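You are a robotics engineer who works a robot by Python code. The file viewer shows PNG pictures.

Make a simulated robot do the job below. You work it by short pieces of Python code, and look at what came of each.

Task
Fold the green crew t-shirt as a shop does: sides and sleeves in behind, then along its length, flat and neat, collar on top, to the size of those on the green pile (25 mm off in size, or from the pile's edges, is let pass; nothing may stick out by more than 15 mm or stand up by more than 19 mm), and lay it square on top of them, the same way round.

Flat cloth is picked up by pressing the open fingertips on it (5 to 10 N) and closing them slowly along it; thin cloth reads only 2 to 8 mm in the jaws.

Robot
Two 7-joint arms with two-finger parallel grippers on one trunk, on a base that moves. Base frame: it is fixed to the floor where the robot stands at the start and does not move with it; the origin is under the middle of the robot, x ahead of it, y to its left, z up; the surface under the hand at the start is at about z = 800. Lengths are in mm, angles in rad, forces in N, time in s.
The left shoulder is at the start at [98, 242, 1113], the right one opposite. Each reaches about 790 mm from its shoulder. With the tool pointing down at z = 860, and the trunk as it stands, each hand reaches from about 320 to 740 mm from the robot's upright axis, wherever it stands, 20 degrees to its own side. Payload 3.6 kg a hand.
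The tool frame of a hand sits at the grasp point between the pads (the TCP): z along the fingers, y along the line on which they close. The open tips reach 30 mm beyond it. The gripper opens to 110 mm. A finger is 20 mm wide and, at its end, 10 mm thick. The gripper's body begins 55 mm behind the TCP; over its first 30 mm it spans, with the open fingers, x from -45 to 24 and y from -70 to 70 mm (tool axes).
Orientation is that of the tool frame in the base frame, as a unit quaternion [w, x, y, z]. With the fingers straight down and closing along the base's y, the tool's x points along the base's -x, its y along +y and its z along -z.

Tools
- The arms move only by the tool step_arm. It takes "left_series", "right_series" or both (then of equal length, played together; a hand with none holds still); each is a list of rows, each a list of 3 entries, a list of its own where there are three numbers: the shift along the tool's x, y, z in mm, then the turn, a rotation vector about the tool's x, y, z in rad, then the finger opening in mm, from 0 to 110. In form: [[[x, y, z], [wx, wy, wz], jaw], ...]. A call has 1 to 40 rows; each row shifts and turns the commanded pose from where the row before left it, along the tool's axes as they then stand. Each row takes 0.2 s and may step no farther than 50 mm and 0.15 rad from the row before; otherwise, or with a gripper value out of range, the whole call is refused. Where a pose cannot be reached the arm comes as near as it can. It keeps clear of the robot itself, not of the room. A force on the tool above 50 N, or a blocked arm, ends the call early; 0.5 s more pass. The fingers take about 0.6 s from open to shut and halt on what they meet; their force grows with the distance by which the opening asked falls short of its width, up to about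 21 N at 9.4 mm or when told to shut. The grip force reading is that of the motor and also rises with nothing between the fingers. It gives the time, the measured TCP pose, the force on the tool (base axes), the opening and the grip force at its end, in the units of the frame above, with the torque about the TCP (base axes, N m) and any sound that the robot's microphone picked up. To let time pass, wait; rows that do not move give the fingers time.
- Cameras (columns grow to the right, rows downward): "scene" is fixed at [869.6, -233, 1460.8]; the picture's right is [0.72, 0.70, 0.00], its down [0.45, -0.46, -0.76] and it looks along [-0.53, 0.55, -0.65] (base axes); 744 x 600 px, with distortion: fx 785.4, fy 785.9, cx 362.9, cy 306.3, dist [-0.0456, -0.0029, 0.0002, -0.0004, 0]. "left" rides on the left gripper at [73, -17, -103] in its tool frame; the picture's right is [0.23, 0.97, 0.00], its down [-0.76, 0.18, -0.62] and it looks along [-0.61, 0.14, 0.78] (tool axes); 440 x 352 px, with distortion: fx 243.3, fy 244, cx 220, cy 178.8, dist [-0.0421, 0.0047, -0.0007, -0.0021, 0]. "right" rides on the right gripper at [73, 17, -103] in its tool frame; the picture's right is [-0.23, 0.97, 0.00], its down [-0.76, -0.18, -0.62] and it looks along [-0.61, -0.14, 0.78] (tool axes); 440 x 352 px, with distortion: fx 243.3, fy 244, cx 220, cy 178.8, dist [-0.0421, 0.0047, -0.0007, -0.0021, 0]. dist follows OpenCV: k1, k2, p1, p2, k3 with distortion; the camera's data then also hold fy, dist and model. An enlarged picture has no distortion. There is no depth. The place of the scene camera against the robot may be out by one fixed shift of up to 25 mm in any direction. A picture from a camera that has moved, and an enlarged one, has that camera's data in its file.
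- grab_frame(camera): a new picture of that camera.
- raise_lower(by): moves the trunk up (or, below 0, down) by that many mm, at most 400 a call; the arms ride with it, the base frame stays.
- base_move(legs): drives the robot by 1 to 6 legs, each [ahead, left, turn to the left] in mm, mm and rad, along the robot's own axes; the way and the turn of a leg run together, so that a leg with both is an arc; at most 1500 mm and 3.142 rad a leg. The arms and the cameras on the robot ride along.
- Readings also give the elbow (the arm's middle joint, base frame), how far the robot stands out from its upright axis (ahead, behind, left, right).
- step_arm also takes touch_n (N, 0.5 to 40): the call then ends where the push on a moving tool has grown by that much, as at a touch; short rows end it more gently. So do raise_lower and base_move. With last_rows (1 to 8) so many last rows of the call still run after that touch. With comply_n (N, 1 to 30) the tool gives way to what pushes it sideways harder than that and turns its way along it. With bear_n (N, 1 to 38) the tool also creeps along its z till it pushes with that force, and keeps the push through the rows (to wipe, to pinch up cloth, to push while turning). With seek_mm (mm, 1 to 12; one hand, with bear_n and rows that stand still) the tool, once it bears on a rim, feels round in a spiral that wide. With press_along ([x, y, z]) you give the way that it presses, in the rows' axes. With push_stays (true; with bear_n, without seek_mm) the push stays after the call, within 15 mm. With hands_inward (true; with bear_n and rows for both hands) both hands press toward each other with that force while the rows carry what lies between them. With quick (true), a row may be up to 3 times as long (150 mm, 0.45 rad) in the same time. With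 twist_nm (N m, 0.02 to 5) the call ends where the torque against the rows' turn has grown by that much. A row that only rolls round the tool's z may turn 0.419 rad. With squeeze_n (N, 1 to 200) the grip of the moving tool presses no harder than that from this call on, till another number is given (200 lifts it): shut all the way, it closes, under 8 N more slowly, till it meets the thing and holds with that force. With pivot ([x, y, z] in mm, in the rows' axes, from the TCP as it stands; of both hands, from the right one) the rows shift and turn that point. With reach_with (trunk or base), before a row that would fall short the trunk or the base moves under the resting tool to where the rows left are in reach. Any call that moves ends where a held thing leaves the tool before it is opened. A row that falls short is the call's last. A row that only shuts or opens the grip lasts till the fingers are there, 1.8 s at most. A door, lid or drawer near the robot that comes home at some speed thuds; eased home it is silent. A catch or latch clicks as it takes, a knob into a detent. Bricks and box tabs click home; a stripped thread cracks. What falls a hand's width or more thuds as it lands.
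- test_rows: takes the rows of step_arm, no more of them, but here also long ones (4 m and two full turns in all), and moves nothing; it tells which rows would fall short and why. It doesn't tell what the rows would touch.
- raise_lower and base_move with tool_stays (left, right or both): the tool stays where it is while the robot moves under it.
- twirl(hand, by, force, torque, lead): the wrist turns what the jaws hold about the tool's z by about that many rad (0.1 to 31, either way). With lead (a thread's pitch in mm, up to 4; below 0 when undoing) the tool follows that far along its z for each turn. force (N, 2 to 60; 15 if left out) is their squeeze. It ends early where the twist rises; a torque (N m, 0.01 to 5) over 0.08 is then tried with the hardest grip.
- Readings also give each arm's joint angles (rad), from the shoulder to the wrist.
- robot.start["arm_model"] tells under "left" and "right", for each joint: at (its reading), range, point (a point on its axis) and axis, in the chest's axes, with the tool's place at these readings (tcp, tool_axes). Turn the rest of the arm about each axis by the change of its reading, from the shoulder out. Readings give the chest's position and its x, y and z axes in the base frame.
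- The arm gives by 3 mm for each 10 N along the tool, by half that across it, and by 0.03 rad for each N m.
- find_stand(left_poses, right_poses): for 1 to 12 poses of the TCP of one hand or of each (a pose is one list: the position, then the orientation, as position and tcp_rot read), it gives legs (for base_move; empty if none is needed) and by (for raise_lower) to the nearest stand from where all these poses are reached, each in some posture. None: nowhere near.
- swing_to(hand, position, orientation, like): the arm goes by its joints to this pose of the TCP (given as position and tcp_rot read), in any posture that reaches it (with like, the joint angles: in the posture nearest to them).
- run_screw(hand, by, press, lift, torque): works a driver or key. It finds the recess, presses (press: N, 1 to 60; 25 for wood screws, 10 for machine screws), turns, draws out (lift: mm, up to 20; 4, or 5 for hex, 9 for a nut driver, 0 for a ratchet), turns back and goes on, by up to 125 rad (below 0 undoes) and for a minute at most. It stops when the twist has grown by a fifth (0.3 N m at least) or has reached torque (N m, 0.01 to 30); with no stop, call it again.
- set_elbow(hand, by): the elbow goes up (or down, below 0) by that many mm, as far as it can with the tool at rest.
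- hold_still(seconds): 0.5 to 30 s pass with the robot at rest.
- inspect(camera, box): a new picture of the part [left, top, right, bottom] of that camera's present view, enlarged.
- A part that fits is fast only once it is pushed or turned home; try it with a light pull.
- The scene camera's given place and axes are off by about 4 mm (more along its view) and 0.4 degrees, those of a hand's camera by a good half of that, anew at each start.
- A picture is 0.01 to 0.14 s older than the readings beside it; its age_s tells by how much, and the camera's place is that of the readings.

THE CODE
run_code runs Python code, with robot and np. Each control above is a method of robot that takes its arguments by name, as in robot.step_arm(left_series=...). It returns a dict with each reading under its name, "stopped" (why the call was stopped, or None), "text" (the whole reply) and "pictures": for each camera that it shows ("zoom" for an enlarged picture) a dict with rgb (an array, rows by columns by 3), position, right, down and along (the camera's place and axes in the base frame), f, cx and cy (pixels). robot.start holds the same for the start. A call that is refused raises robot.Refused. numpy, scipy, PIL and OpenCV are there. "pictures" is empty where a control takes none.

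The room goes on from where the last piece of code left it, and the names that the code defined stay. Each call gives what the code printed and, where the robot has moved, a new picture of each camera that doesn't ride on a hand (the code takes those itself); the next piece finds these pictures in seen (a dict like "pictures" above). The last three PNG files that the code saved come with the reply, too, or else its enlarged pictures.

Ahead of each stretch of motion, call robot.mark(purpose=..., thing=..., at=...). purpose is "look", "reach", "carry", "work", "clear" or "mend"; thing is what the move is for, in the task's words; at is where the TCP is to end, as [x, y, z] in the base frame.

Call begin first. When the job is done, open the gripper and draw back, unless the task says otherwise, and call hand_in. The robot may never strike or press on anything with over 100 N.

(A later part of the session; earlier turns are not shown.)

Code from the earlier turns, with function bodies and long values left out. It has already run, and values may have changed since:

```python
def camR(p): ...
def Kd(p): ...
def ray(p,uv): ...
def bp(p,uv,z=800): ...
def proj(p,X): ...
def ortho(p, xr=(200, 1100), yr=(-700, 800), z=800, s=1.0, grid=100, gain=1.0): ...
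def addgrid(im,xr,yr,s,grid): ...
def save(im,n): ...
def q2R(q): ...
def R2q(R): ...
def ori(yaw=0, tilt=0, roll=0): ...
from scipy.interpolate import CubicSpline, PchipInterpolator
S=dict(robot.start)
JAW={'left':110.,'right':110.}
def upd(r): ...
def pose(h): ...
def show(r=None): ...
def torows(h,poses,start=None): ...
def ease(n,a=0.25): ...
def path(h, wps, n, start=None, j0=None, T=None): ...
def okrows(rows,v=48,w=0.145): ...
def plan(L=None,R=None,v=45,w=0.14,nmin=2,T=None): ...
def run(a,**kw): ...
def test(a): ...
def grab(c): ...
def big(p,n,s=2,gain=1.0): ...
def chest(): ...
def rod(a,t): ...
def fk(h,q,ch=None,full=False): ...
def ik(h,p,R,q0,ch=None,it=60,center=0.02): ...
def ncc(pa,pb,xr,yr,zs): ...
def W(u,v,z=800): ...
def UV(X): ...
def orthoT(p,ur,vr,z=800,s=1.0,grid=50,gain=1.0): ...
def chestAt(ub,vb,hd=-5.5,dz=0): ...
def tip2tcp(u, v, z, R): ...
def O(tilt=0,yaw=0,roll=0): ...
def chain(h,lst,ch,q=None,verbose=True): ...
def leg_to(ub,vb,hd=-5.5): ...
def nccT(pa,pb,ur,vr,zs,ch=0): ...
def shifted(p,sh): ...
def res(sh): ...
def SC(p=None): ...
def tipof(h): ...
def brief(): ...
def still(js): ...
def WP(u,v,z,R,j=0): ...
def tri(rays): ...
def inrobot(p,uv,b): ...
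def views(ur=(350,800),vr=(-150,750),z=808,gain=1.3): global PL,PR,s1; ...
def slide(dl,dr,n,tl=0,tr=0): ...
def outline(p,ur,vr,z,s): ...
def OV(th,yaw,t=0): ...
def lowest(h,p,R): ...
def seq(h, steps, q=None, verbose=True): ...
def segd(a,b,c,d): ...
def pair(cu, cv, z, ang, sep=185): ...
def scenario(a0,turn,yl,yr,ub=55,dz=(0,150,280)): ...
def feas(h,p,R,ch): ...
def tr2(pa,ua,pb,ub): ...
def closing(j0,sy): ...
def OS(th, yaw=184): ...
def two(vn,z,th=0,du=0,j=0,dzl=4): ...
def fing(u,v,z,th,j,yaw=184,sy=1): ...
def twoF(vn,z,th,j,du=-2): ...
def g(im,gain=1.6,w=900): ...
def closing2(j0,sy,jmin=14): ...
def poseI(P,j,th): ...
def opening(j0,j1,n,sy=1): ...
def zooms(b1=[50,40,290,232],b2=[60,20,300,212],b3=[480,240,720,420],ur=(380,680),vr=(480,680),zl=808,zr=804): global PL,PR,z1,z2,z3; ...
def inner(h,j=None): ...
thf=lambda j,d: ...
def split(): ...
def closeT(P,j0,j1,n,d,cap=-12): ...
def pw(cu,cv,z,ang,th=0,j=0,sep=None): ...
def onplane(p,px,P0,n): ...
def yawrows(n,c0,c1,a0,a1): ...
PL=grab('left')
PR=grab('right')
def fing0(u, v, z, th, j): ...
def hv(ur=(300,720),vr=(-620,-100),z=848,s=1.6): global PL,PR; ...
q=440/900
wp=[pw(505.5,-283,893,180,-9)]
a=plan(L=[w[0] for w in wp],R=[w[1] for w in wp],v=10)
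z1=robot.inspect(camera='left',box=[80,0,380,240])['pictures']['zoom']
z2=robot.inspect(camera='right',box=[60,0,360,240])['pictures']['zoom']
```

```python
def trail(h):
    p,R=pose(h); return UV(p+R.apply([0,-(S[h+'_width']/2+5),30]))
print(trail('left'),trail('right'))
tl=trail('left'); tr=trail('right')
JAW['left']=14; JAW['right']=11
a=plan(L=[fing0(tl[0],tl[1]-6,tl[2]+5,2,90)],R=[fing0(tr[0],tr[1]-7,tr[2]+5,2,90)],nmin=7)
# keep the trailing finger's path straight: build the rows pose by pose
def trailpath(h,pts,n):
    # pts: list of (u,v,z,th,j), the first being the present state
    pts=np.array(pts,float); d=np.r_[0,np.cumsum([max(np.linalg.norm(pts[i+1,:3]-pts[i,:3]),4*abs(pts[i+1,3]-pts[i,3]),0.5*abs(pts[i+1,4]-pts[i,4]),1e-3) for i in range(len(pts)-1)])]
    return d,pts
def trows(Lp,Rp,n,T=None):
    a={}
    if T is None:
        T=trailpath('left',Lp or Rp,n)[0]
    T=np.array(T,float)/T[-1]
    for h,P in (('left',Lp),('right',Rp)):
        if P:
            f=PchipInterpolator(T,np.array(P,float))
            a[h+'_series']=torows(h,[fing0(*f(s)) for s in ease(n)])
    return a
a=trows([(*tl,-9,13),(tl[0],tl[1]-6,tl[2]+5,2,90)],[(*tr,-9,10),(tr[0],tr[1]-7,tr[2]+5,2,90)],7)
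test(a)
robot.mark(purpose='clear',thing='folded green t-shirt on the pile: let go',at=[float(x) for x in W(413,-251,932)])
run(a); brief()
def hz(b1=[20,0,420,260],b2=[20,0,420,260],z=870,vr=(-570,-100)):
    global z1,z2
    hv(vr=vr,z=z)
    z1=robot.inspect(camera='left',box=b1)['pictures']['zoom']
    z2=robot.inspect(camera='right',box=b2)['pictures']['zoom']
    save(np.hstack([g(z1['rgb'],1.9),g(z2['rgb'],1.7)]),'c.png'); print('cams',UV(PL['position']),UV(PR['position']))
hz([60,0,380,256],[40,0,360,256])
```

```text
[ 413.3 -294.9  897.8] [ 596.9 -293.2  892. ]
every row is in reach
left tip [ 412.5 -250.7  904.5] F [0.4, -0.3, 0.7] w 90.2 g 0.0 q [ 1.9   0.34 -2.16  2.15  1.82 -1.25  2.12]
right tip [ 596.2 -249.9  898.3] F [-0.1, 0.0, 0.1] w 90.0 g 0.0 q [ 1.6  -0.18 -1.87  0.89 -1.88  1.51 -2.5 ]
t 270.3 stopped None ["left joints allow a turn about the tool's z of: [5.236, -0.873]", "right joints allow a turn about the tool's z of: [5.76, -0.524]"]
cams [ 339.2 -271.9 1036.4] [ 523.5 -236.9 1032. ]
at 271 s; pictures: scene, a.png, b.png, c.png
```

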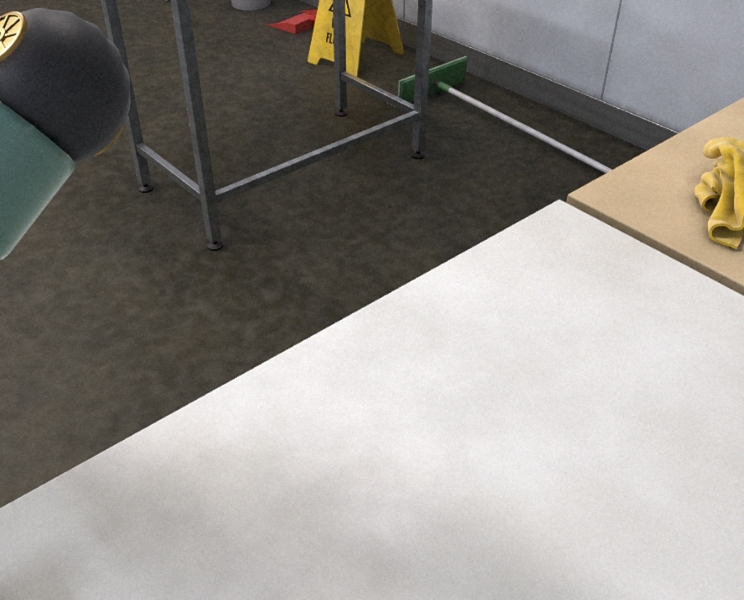

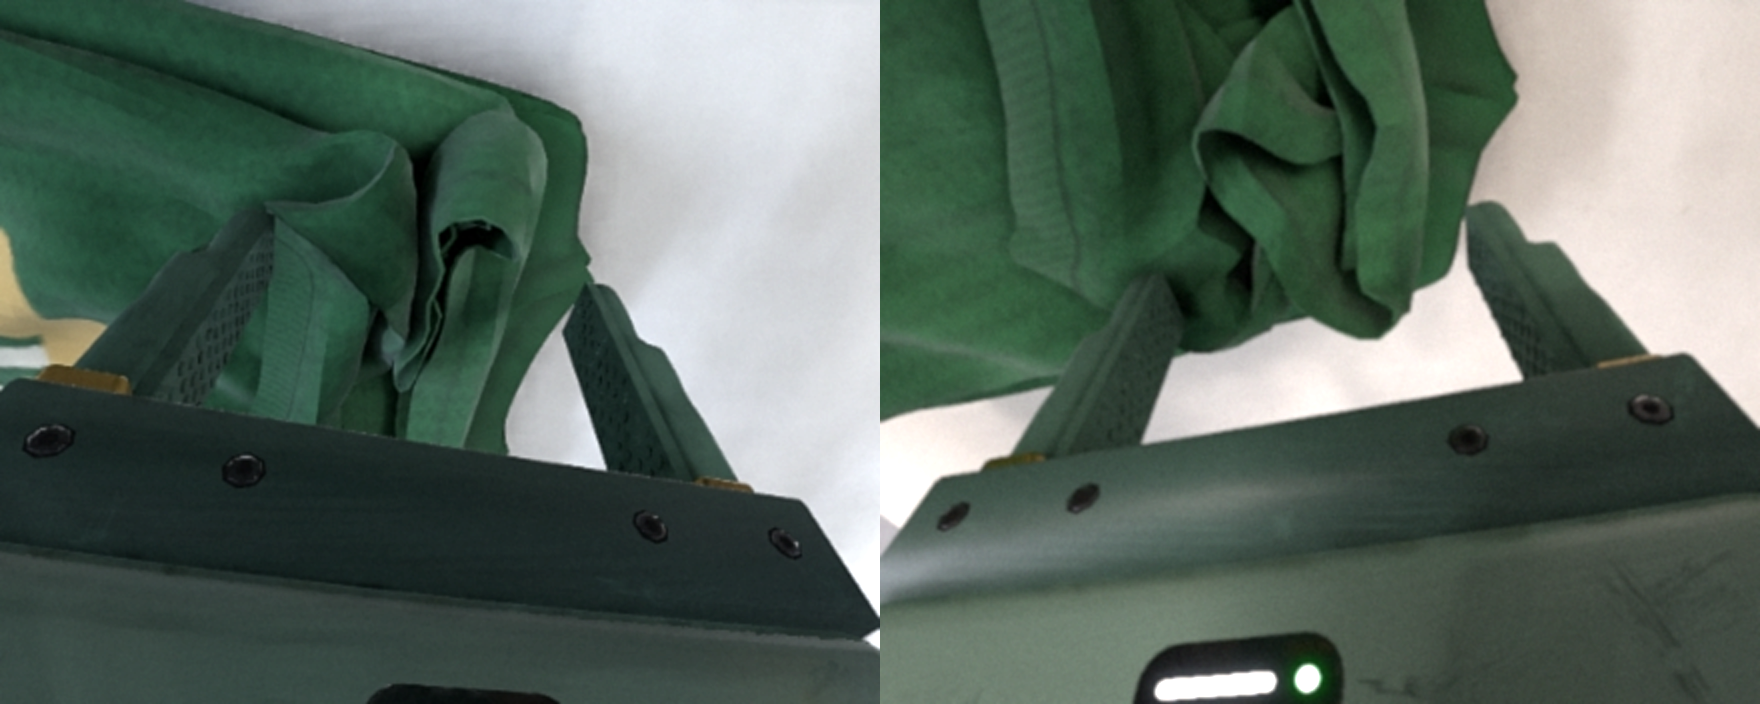

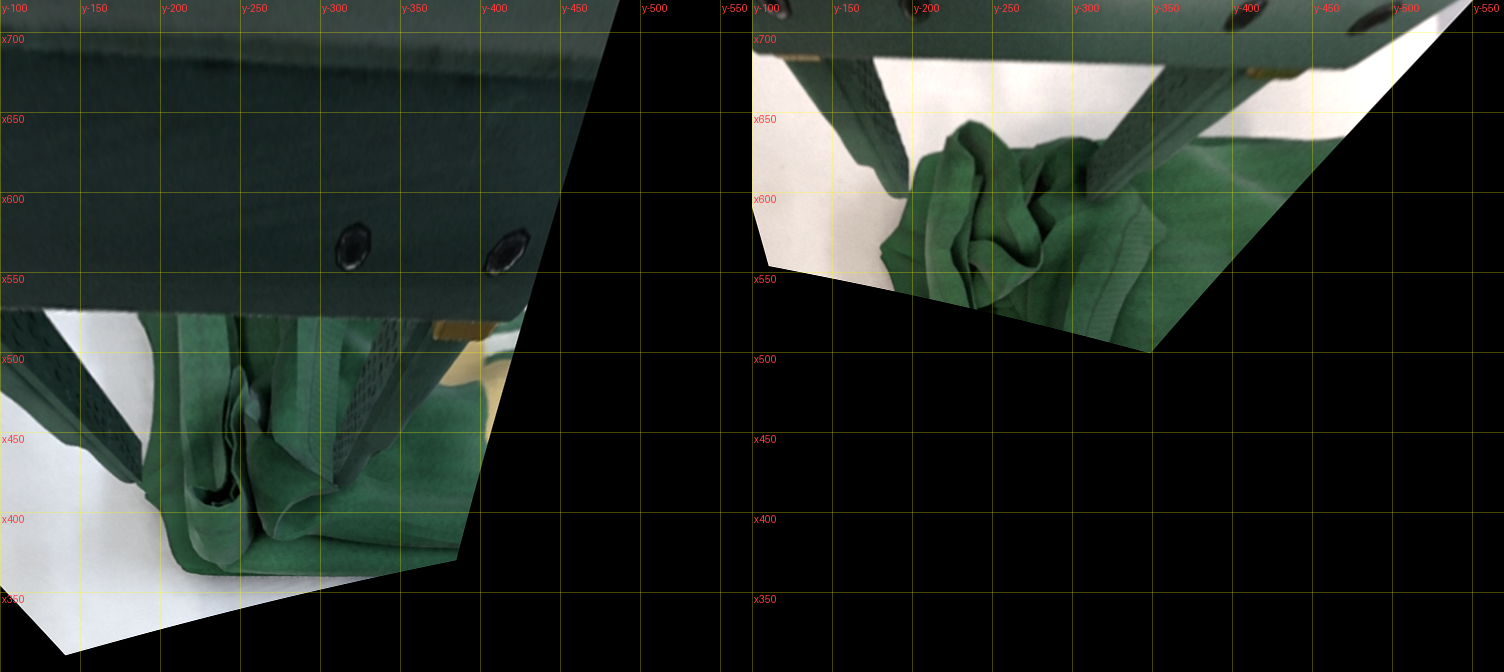

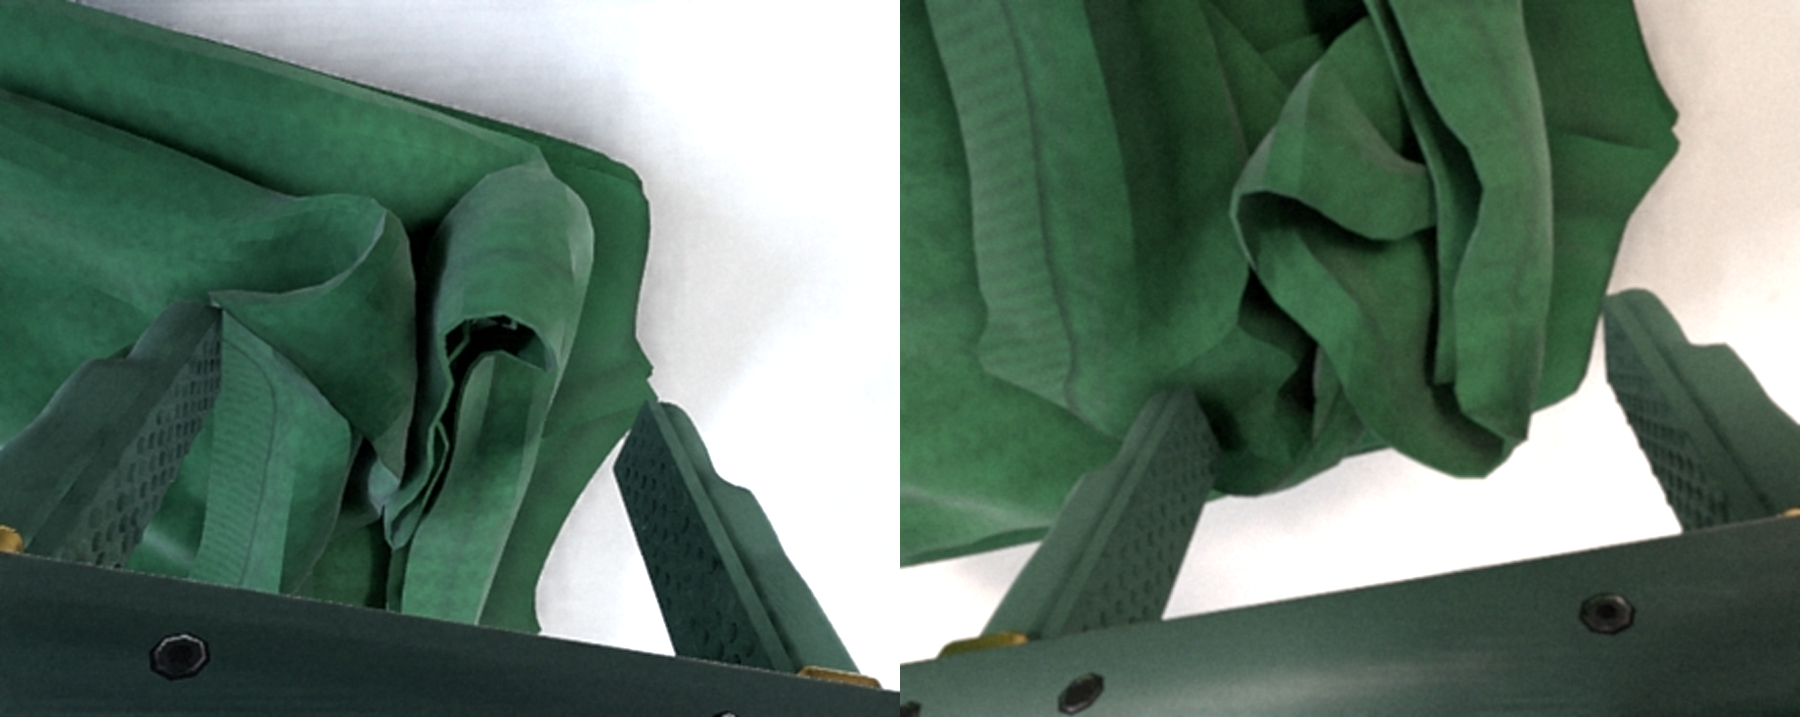

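```python
brief()
PLo,PRo,z1o,z2o=PL,PR,z1,z2
tl=trail('left'); tr=trail('right'); print(tl,tr)
Lp=[(*tl,2,90),(414,-278,909,8,80),(416,-252,896,14,74),(418,-225,876,22,70),(418,-195,865,29,70),(418,-170,865,34,70)]
Rp=[(*tr,2,90),(594,-285,898,8,80),(592,-262,883,14,74),(591,-230,867,22,70),(591,-195,859,29,70),(591,-170,859,34,70)]
a=trows(Lp,Rp,18); print([okrows(x,50,0.15) for x in a.values()]); test(a)
```

```text
left tip [ 412.5 -250.7  904.5] F [0.4, -0.3, 0.7] w 90.2 g 0.0 q [ 1.9   0.34 -2.16  2.15  1.82 -1.25  2.12]
right tip [ 596.2 -249.9  898.3] F [-0.1, 0.0, 0.1] w 90.0 g 0.0 q [ 1.6  -0.18 -1.87  0.89 -1.88  1.51 -2.5 ]
t 270.3 stopped None ["left joints allow a turn about the tool's z of: [5.236, -0.873]", "right joints allow a turn about the tool's z of: [5.76, -0.524]"]
[ 412.8 -300.7  902.9] [ 596.4 -299.9  896.8]
[True, True]
every row is in reach
at 271 s; pictures: scene
```

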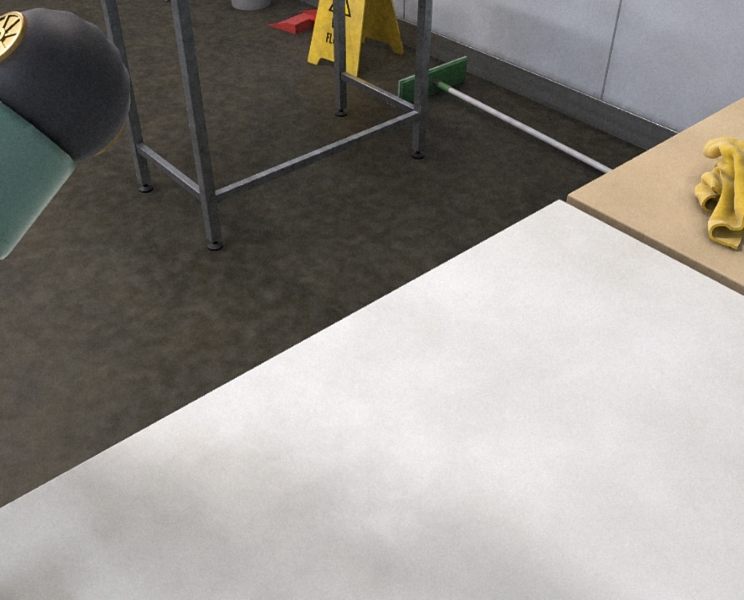

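```python
robot.mark(purpose='work',thing='stroke the hem of the green t-shirt flat',at=[float(x) for x in fing0(*Lp[-1])[0]])
a=trows(Lp[:4],Rp[:4],11); run(a); brief(); print(trail('left'),trail('right'))
hz([0,0,340,272],[0,0,340,272],vr=(-450,-50))
```

```text
left tip [ 418.9 -187.8  890.5] F [-0.1, -1.3, 1.9] w 70.3 g 0.2 q [ 1.96  0.18 -2.32  2.06  2.   -1.44  2.16]
right tip [ 591.3 -193.4  882.5] F [0.2, -0.7, 0.5] w 70.6 g 0.3 q [ 1.45 -0.1  -1.69  0.95 -1.83  1.2  -2.45]
t 273.5 stopped None ["left joints allow a turn about the tool's z of: [5.76, -1.047]", "right joints allow a turn about the tool's z of: [5.76, -0.524]"]
[ 418.8 -224.9  875.4] [ 591.1 -230.7  867.3]
cams [ 345.3 -253.5 1007.2] [ 519.2 -227.3 1012.8]
at 274 s; pictures: scene, a.png, b.png, c.png
```

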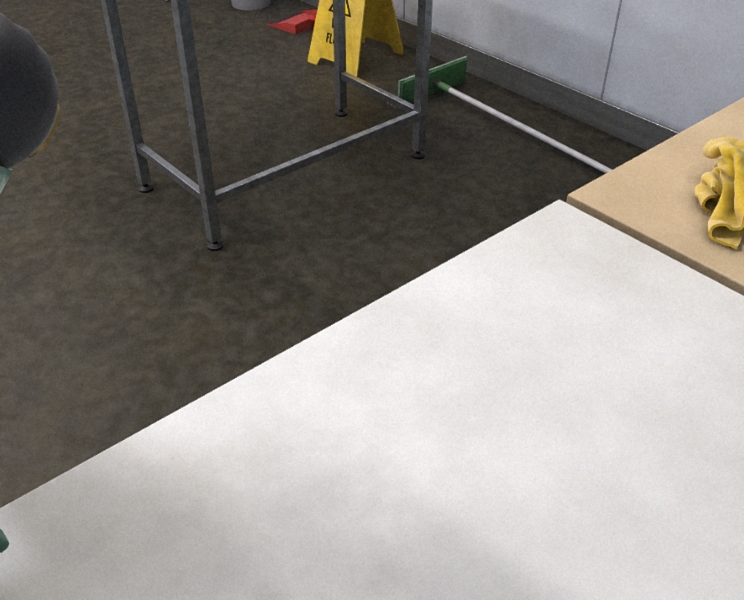

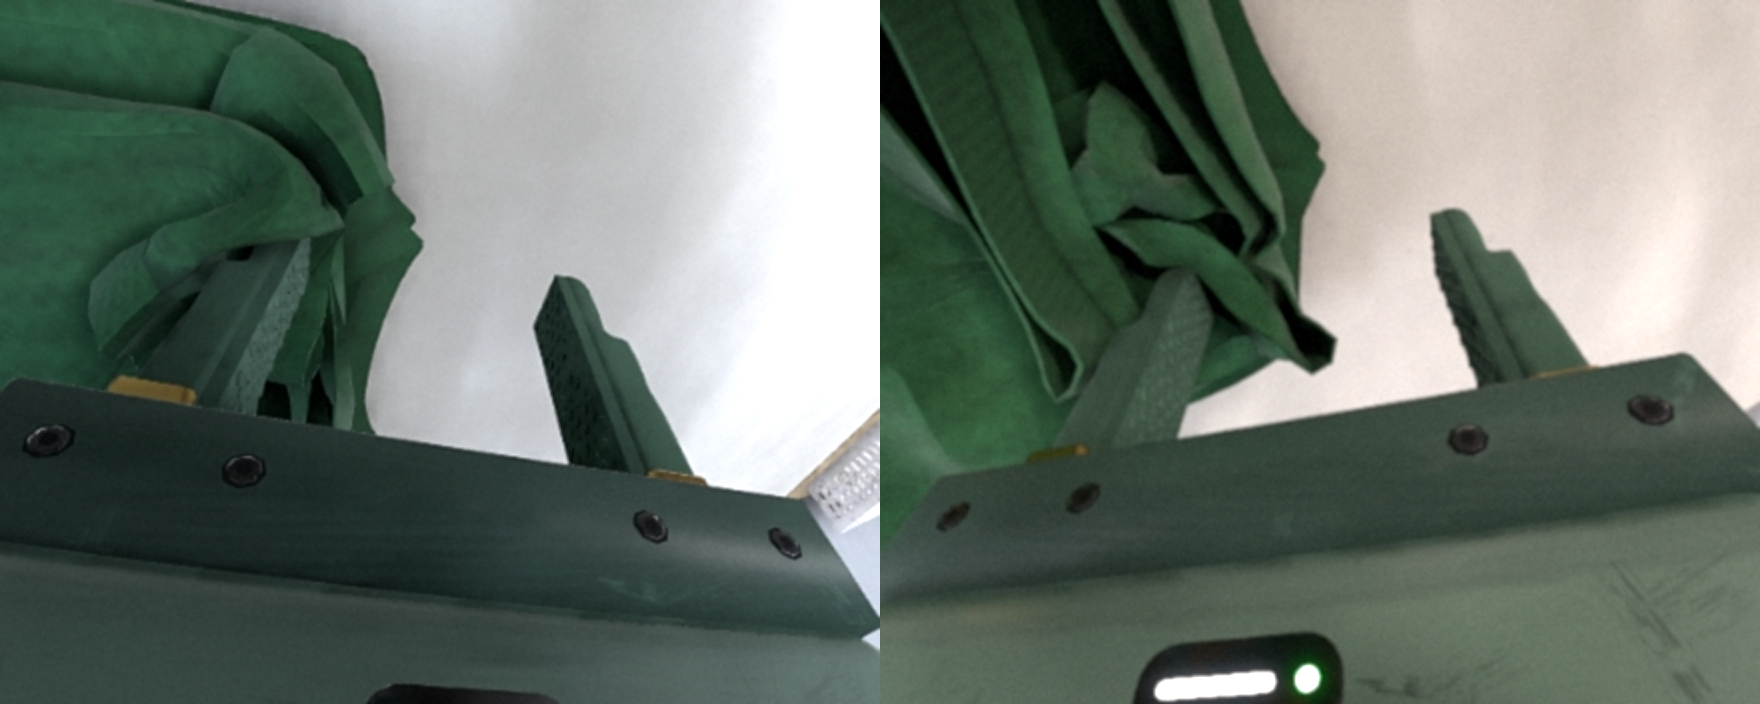

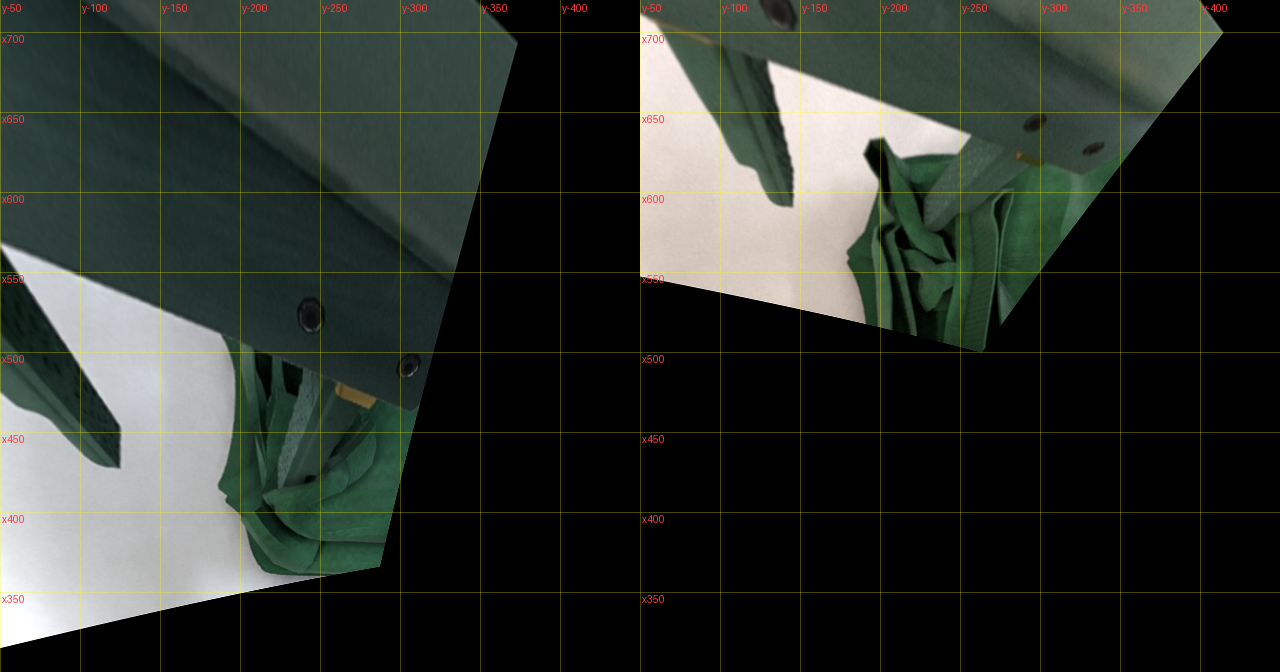

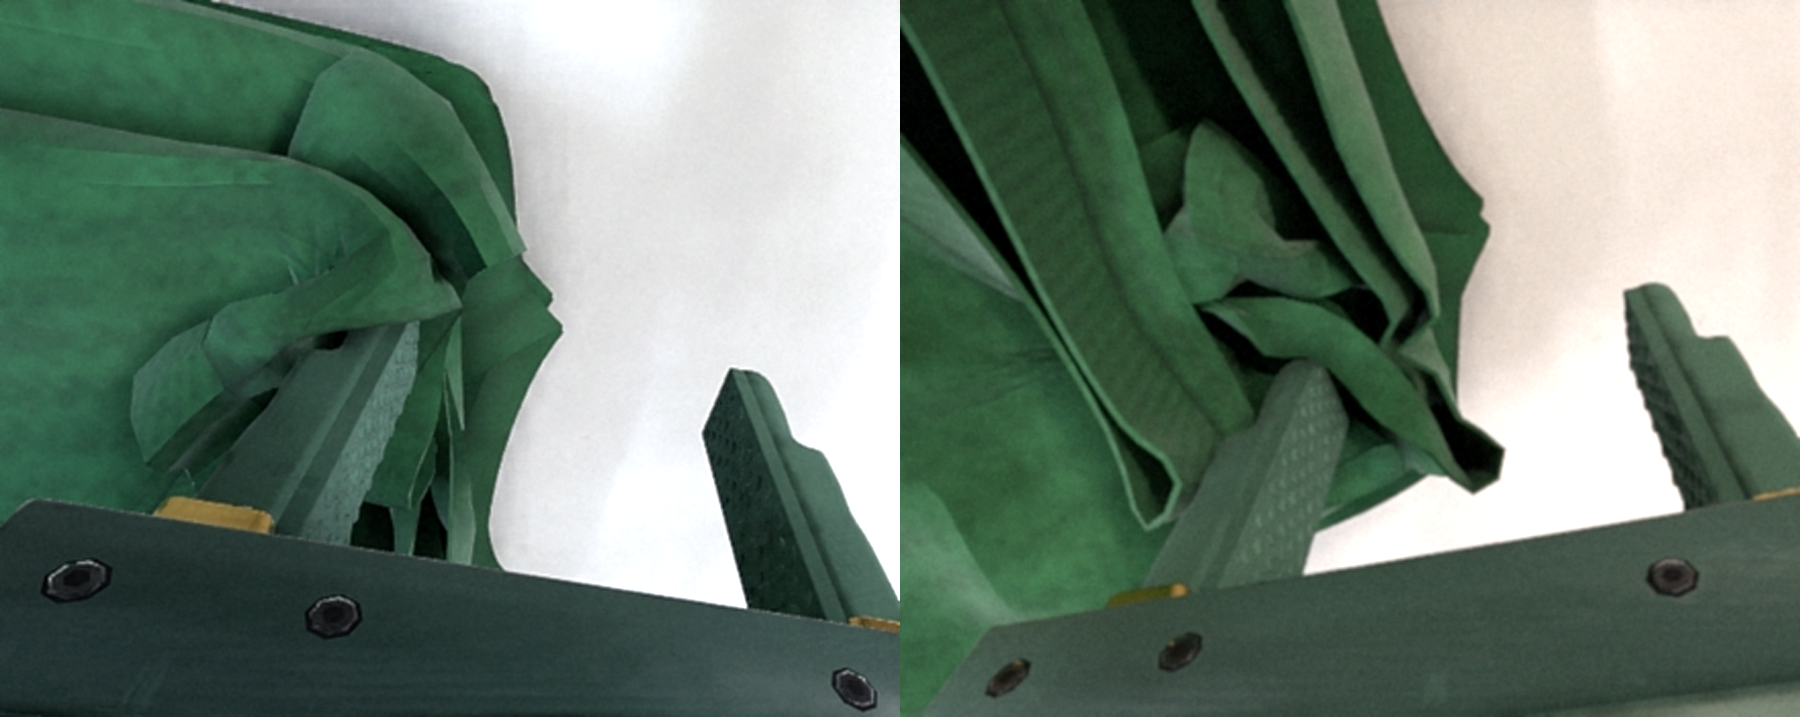

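```python
tl=trail('left'); tr=trail('right')
Lp2=[(*tl,22,70),(419,-198,871,28,70),(419,-172,866,34,70),(419,-160,872,36,70)]
Rp2=[(*tr,22,70),(591,-198,860,28,70),(591,-172,858,34,70),(591,-160,864,36,70)]
a=trows(Lp2,Rp2,9); run(a); brief(); print(trail('left'),trail('right'))
hz([0,0,340,272],[0,0,340,272],vr=(-450,-50))
```

```text
left tip [ 419.1 -127.4  895.9] F [0.0, -1.1, 1.8] w 70.3 g 0.0 q [ 1.89  0.22 -2.33  2.07  2.09 -1.77  2.3 ]
right tip [ 591.7 -126.8  886.6] F [0.4, 0.1, -0.5] w 70.6 g 0.0 q [ 1.34 -0.19 -1.55  0.81 -1.76  1.03 -2.55]
t 276.1 stopped None ["left joints allow a turn about the tool's z of: [5.934, -0.873]", "right joints allow a turn about the tool's z of: [5.76, -0.349]"]
[ 419.  -159.8  872.3] [ 591.9 -159.4  862.8]
cams [ 345.  -218.5  993.1] [ 518.8 -191.3 1004.6]
at 276 s; pictures: scene, a.png, b.png, c.png
```

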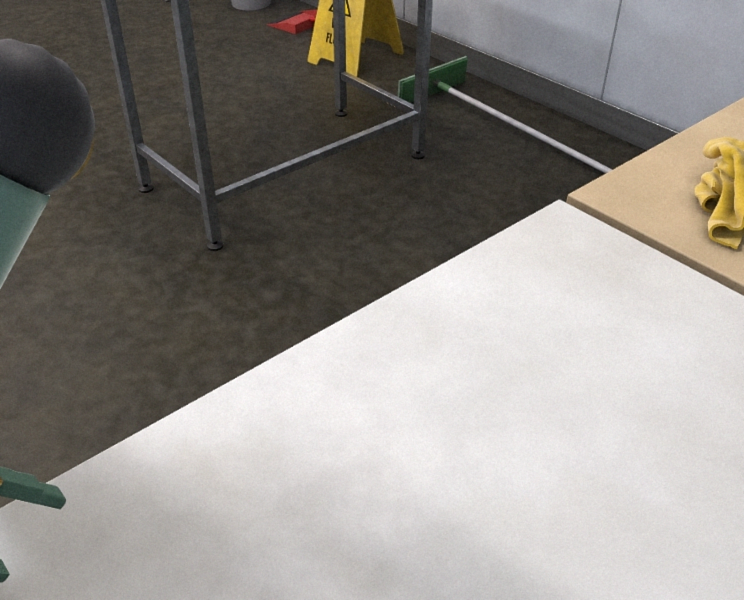

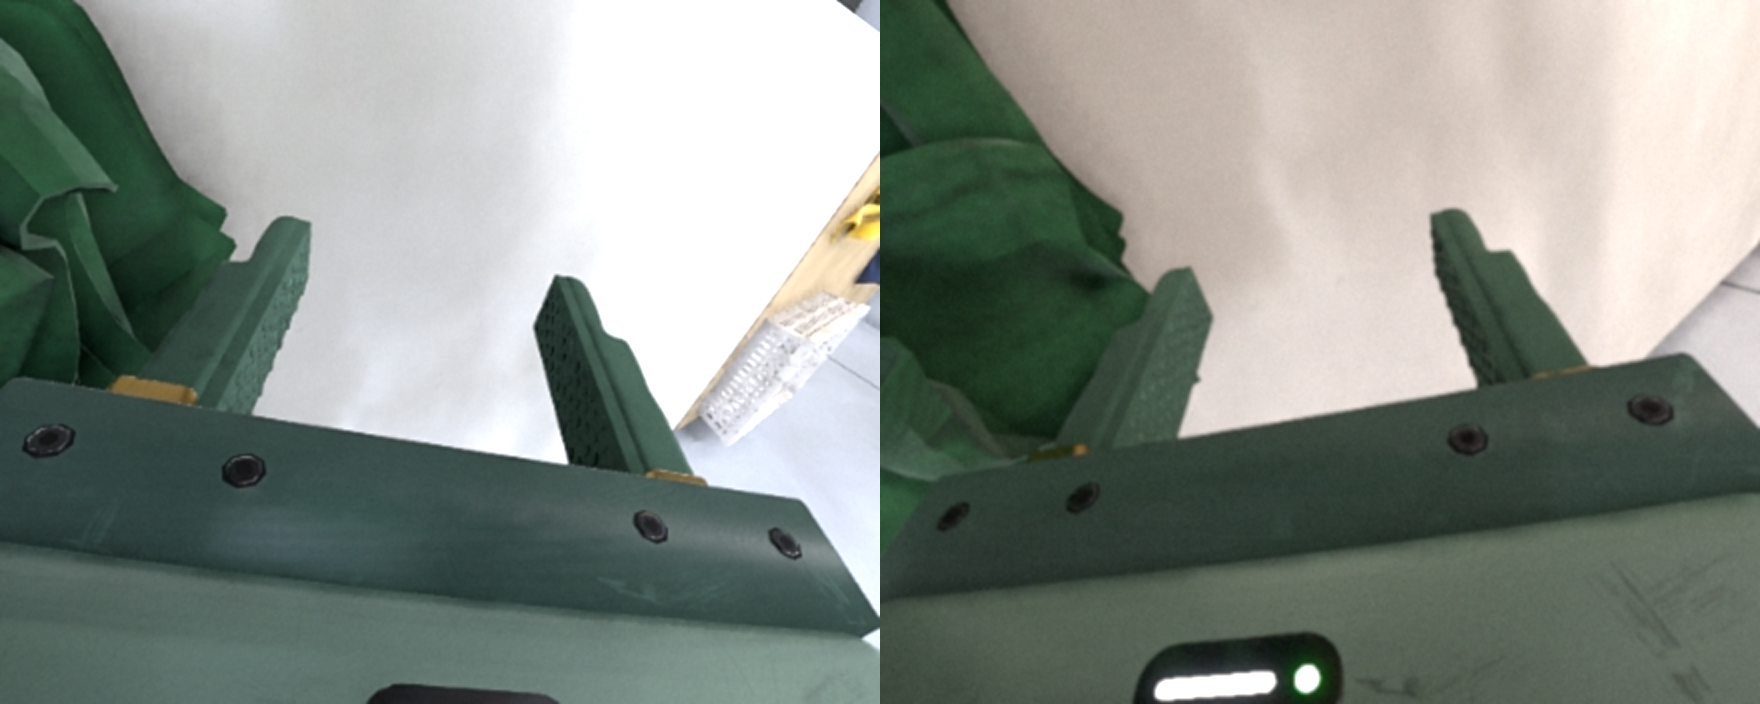

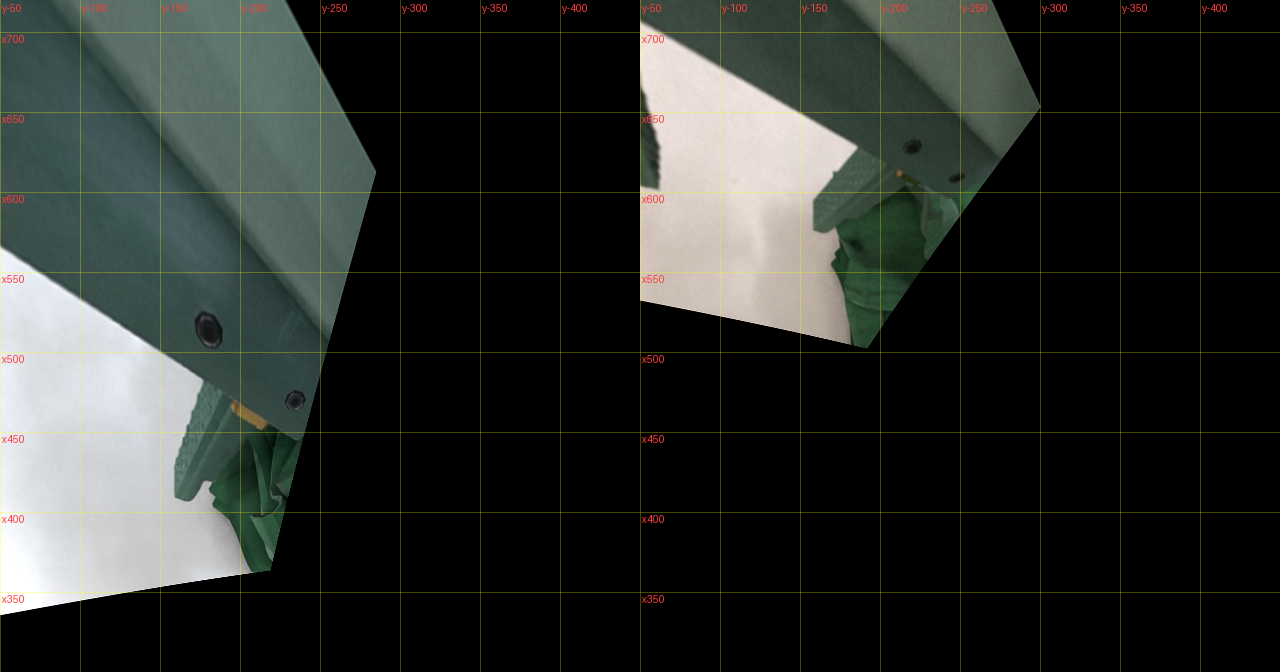

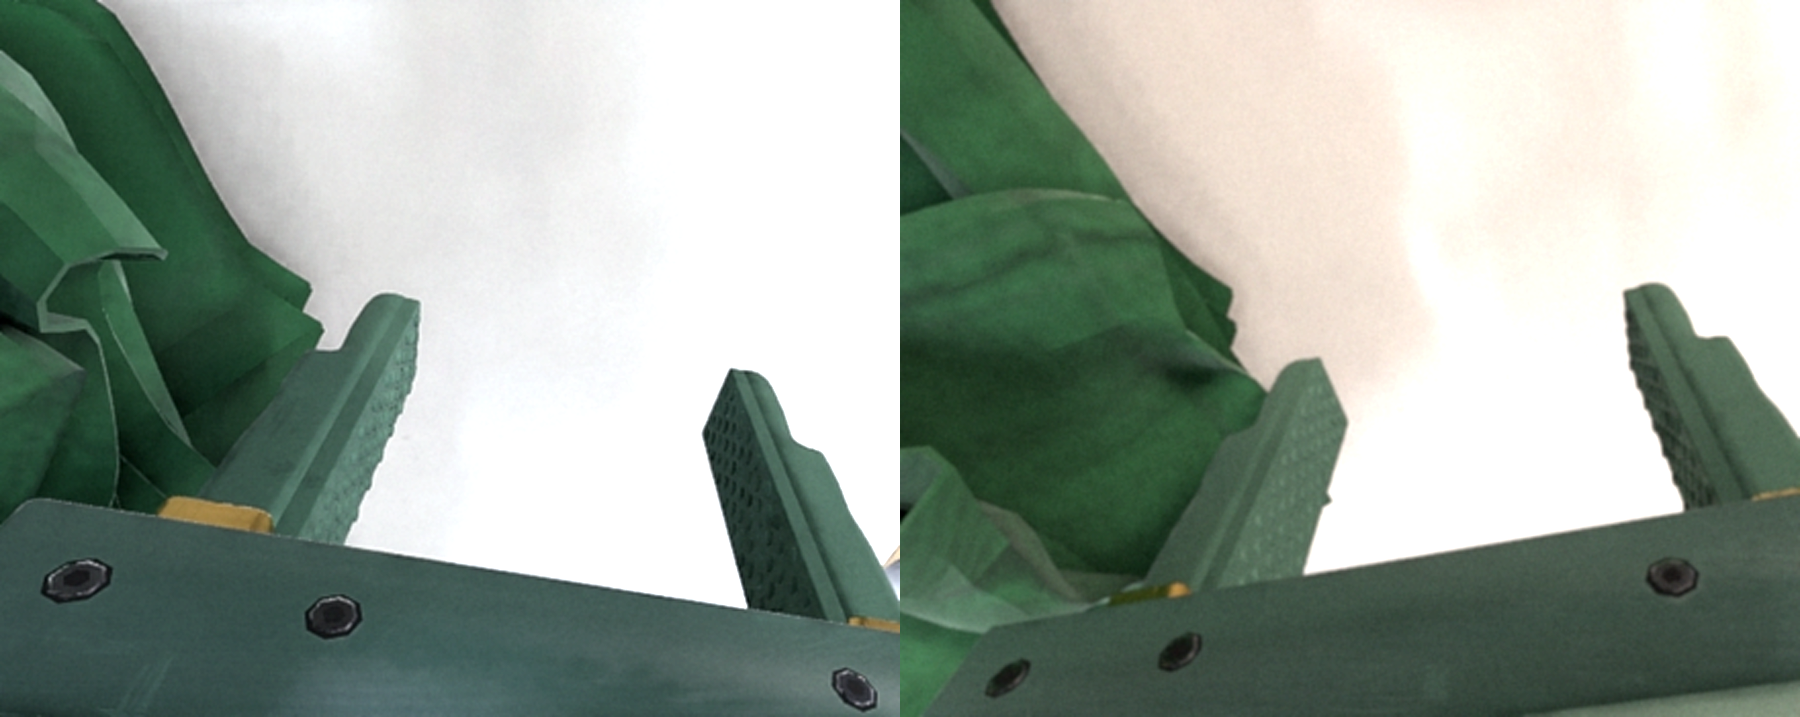

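```python
tl=trail('left'); tr=trail('right')
Lp=[(*tl,36,70),(419,-162,925,30,76),(417,-230,965,14,88),(415,-320,960,0,96)]
Rp=[(*tr,36,70),(591,-162,920,30,76),(593,-230,960,14,88),(595,-320,955,0,96)]
a=trows(Lp,Rp,12); print([okrows(x,50,0.15) for x in a.values()]); test(a)
robot.mark(purpose='reach',thing='curled collar end of the green t-shirt',at=[float(x) for x in fing0(*Lp[-1])[0]])
run(a); brief(); print(trail('left'),trail('right'))
hz([60,0,380,256],[40,0,360,256],vr=(-570,-100),z=875)
```

```text
[True, True]
every row is in reach
left tip [ 414.5 -267.2  959.7] F [0.4, -0.5, 0.6] w 96.2 g 0.0 q [ 1.9   0.4  -1.94  2.18  1.99 -1.46  2.15]
right tip [ 593.9 -267.1  955.5] F [0.1, 0.0, 0.0] w 95.5 g 0.0 q [ 1.74 -0.11 -1.85  1.03 -1.86  1.61 -2.48]
t 279.1 stopped None ["left joints allow a turn about the tool's z of: [5.76, -1.571]", "right joints allow a turn about the tool's z of: [5.76, -0.524]"]
[ 414.5 -320.3  959.6] [ 593.6 -319.9  955.4]
cams [ 340.  -284.1 1091.9] [ 521.2 -249.5 1088.9]
at 279 s; pictures: scene, a.png, b.png, c.png
```

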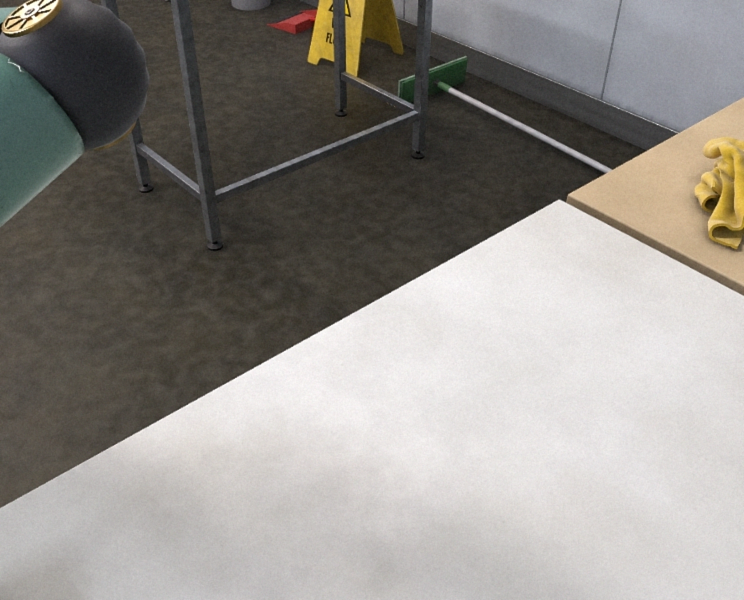

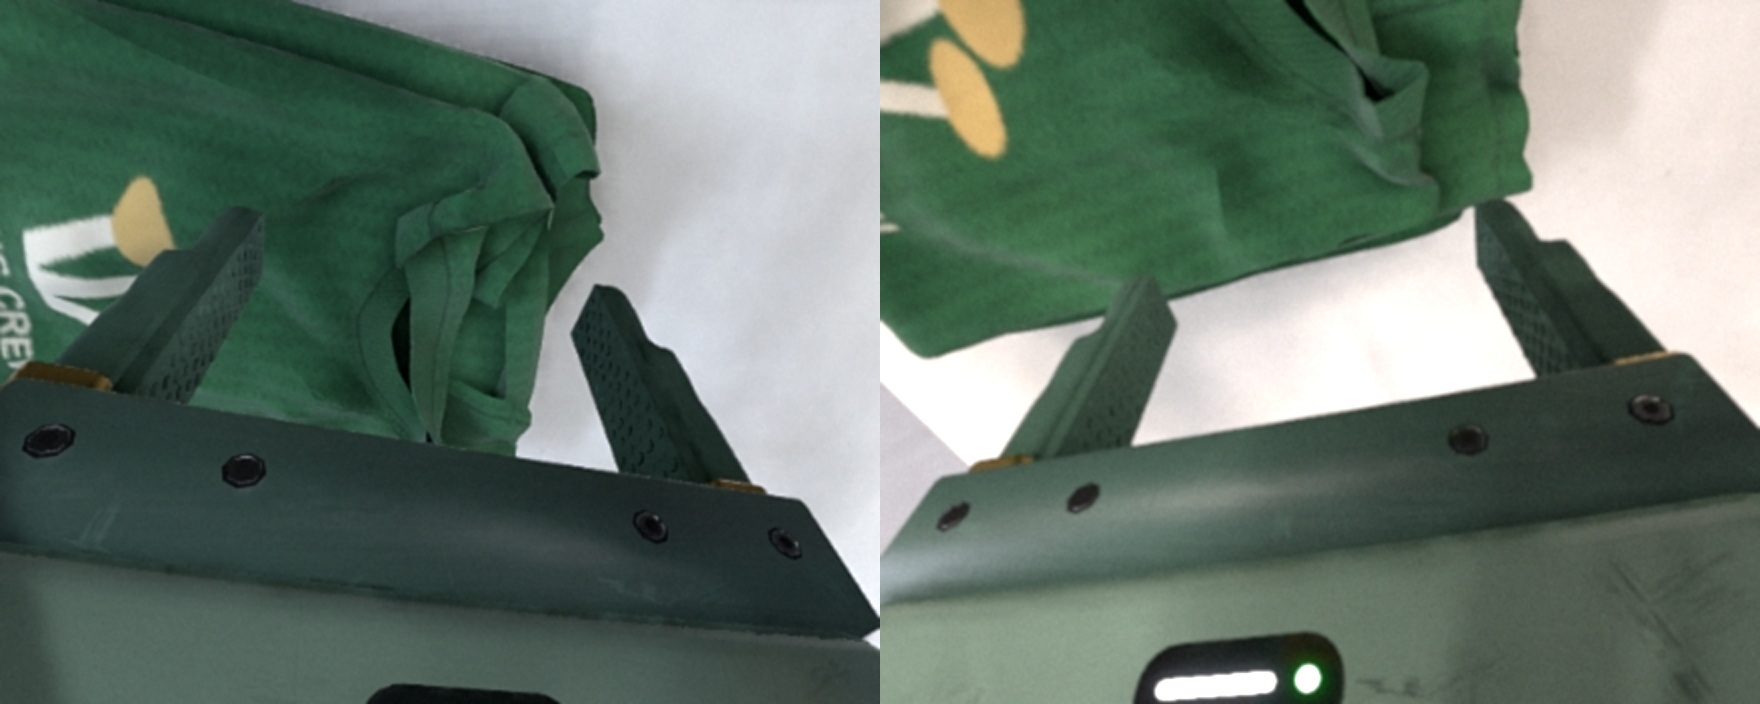

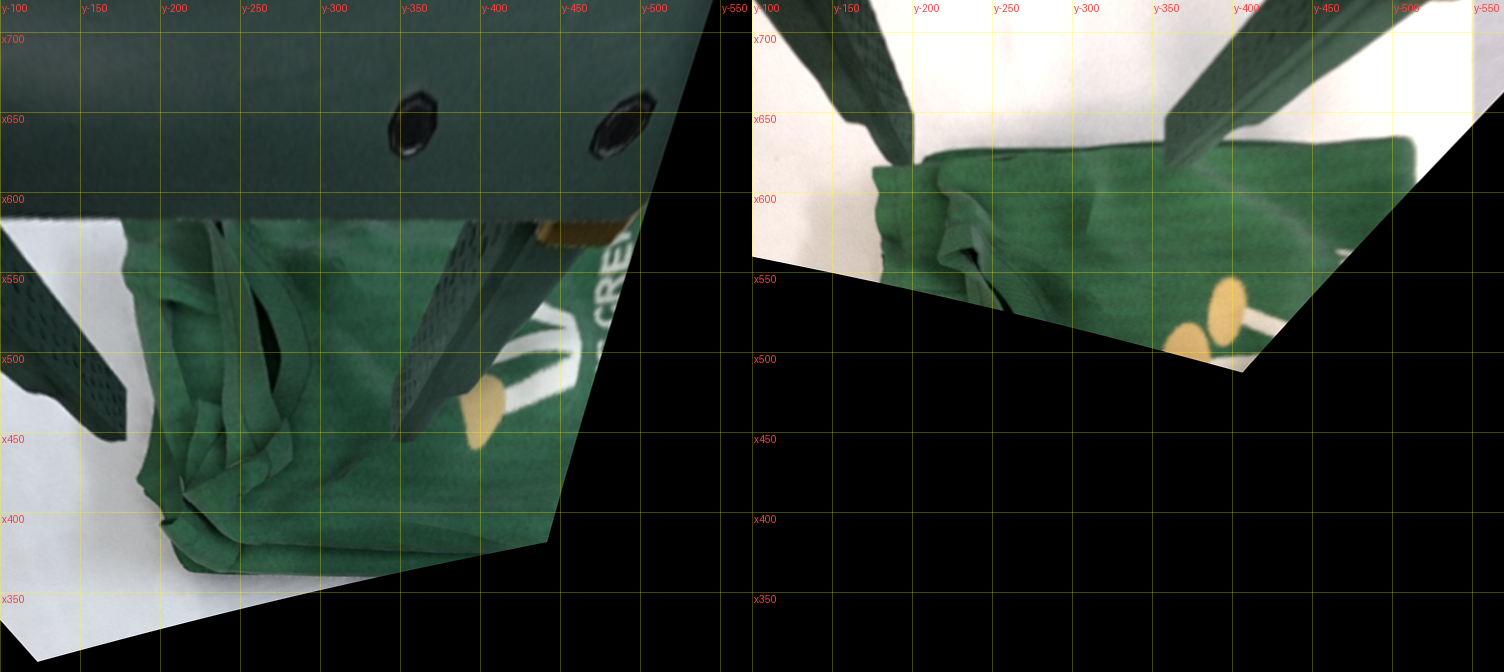

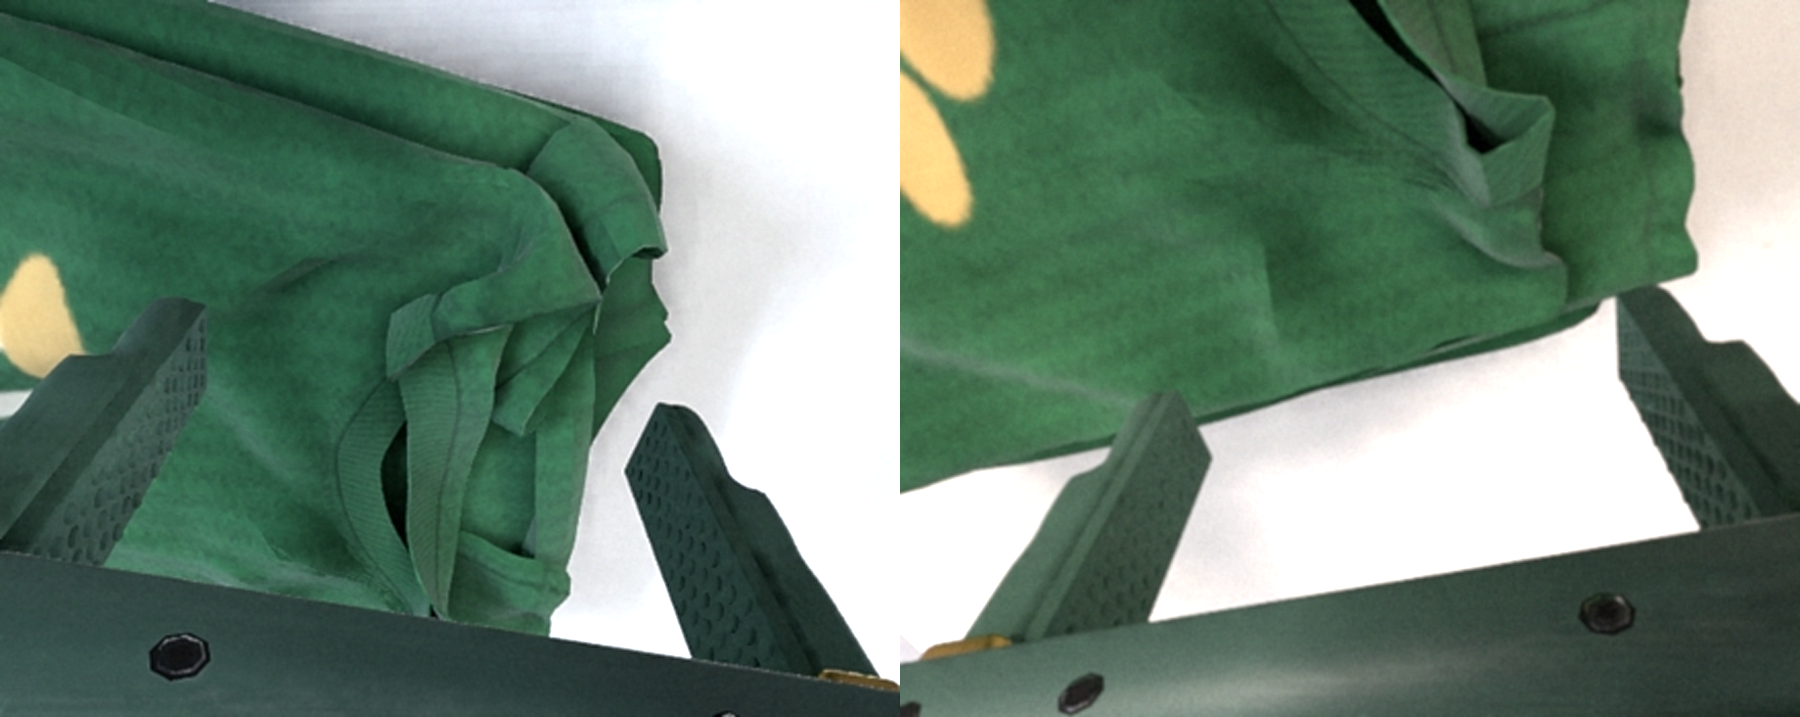

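```python
z1=robot.inspect(camera='left',box=[165,25,325,153])['pictures']['zoom']
z1c=robot.inspect(camera='left',box=[160,110,310,230])['pictures']['zoom']
z2=robot.inspect(camera='right',box=[170,0,340,136])['pictures']['zoom']
save(g(z1['rgb'],2.0,1320),'a.png'); save(g(z1c['rgb'],2.0,1320),'b.png'); save(g(z2['rgb'],2.0,1320),'c.png')
PL1,PR1=PL,PR
```

```text
at 279 s; pictures: a.png, b.png, c.png
```

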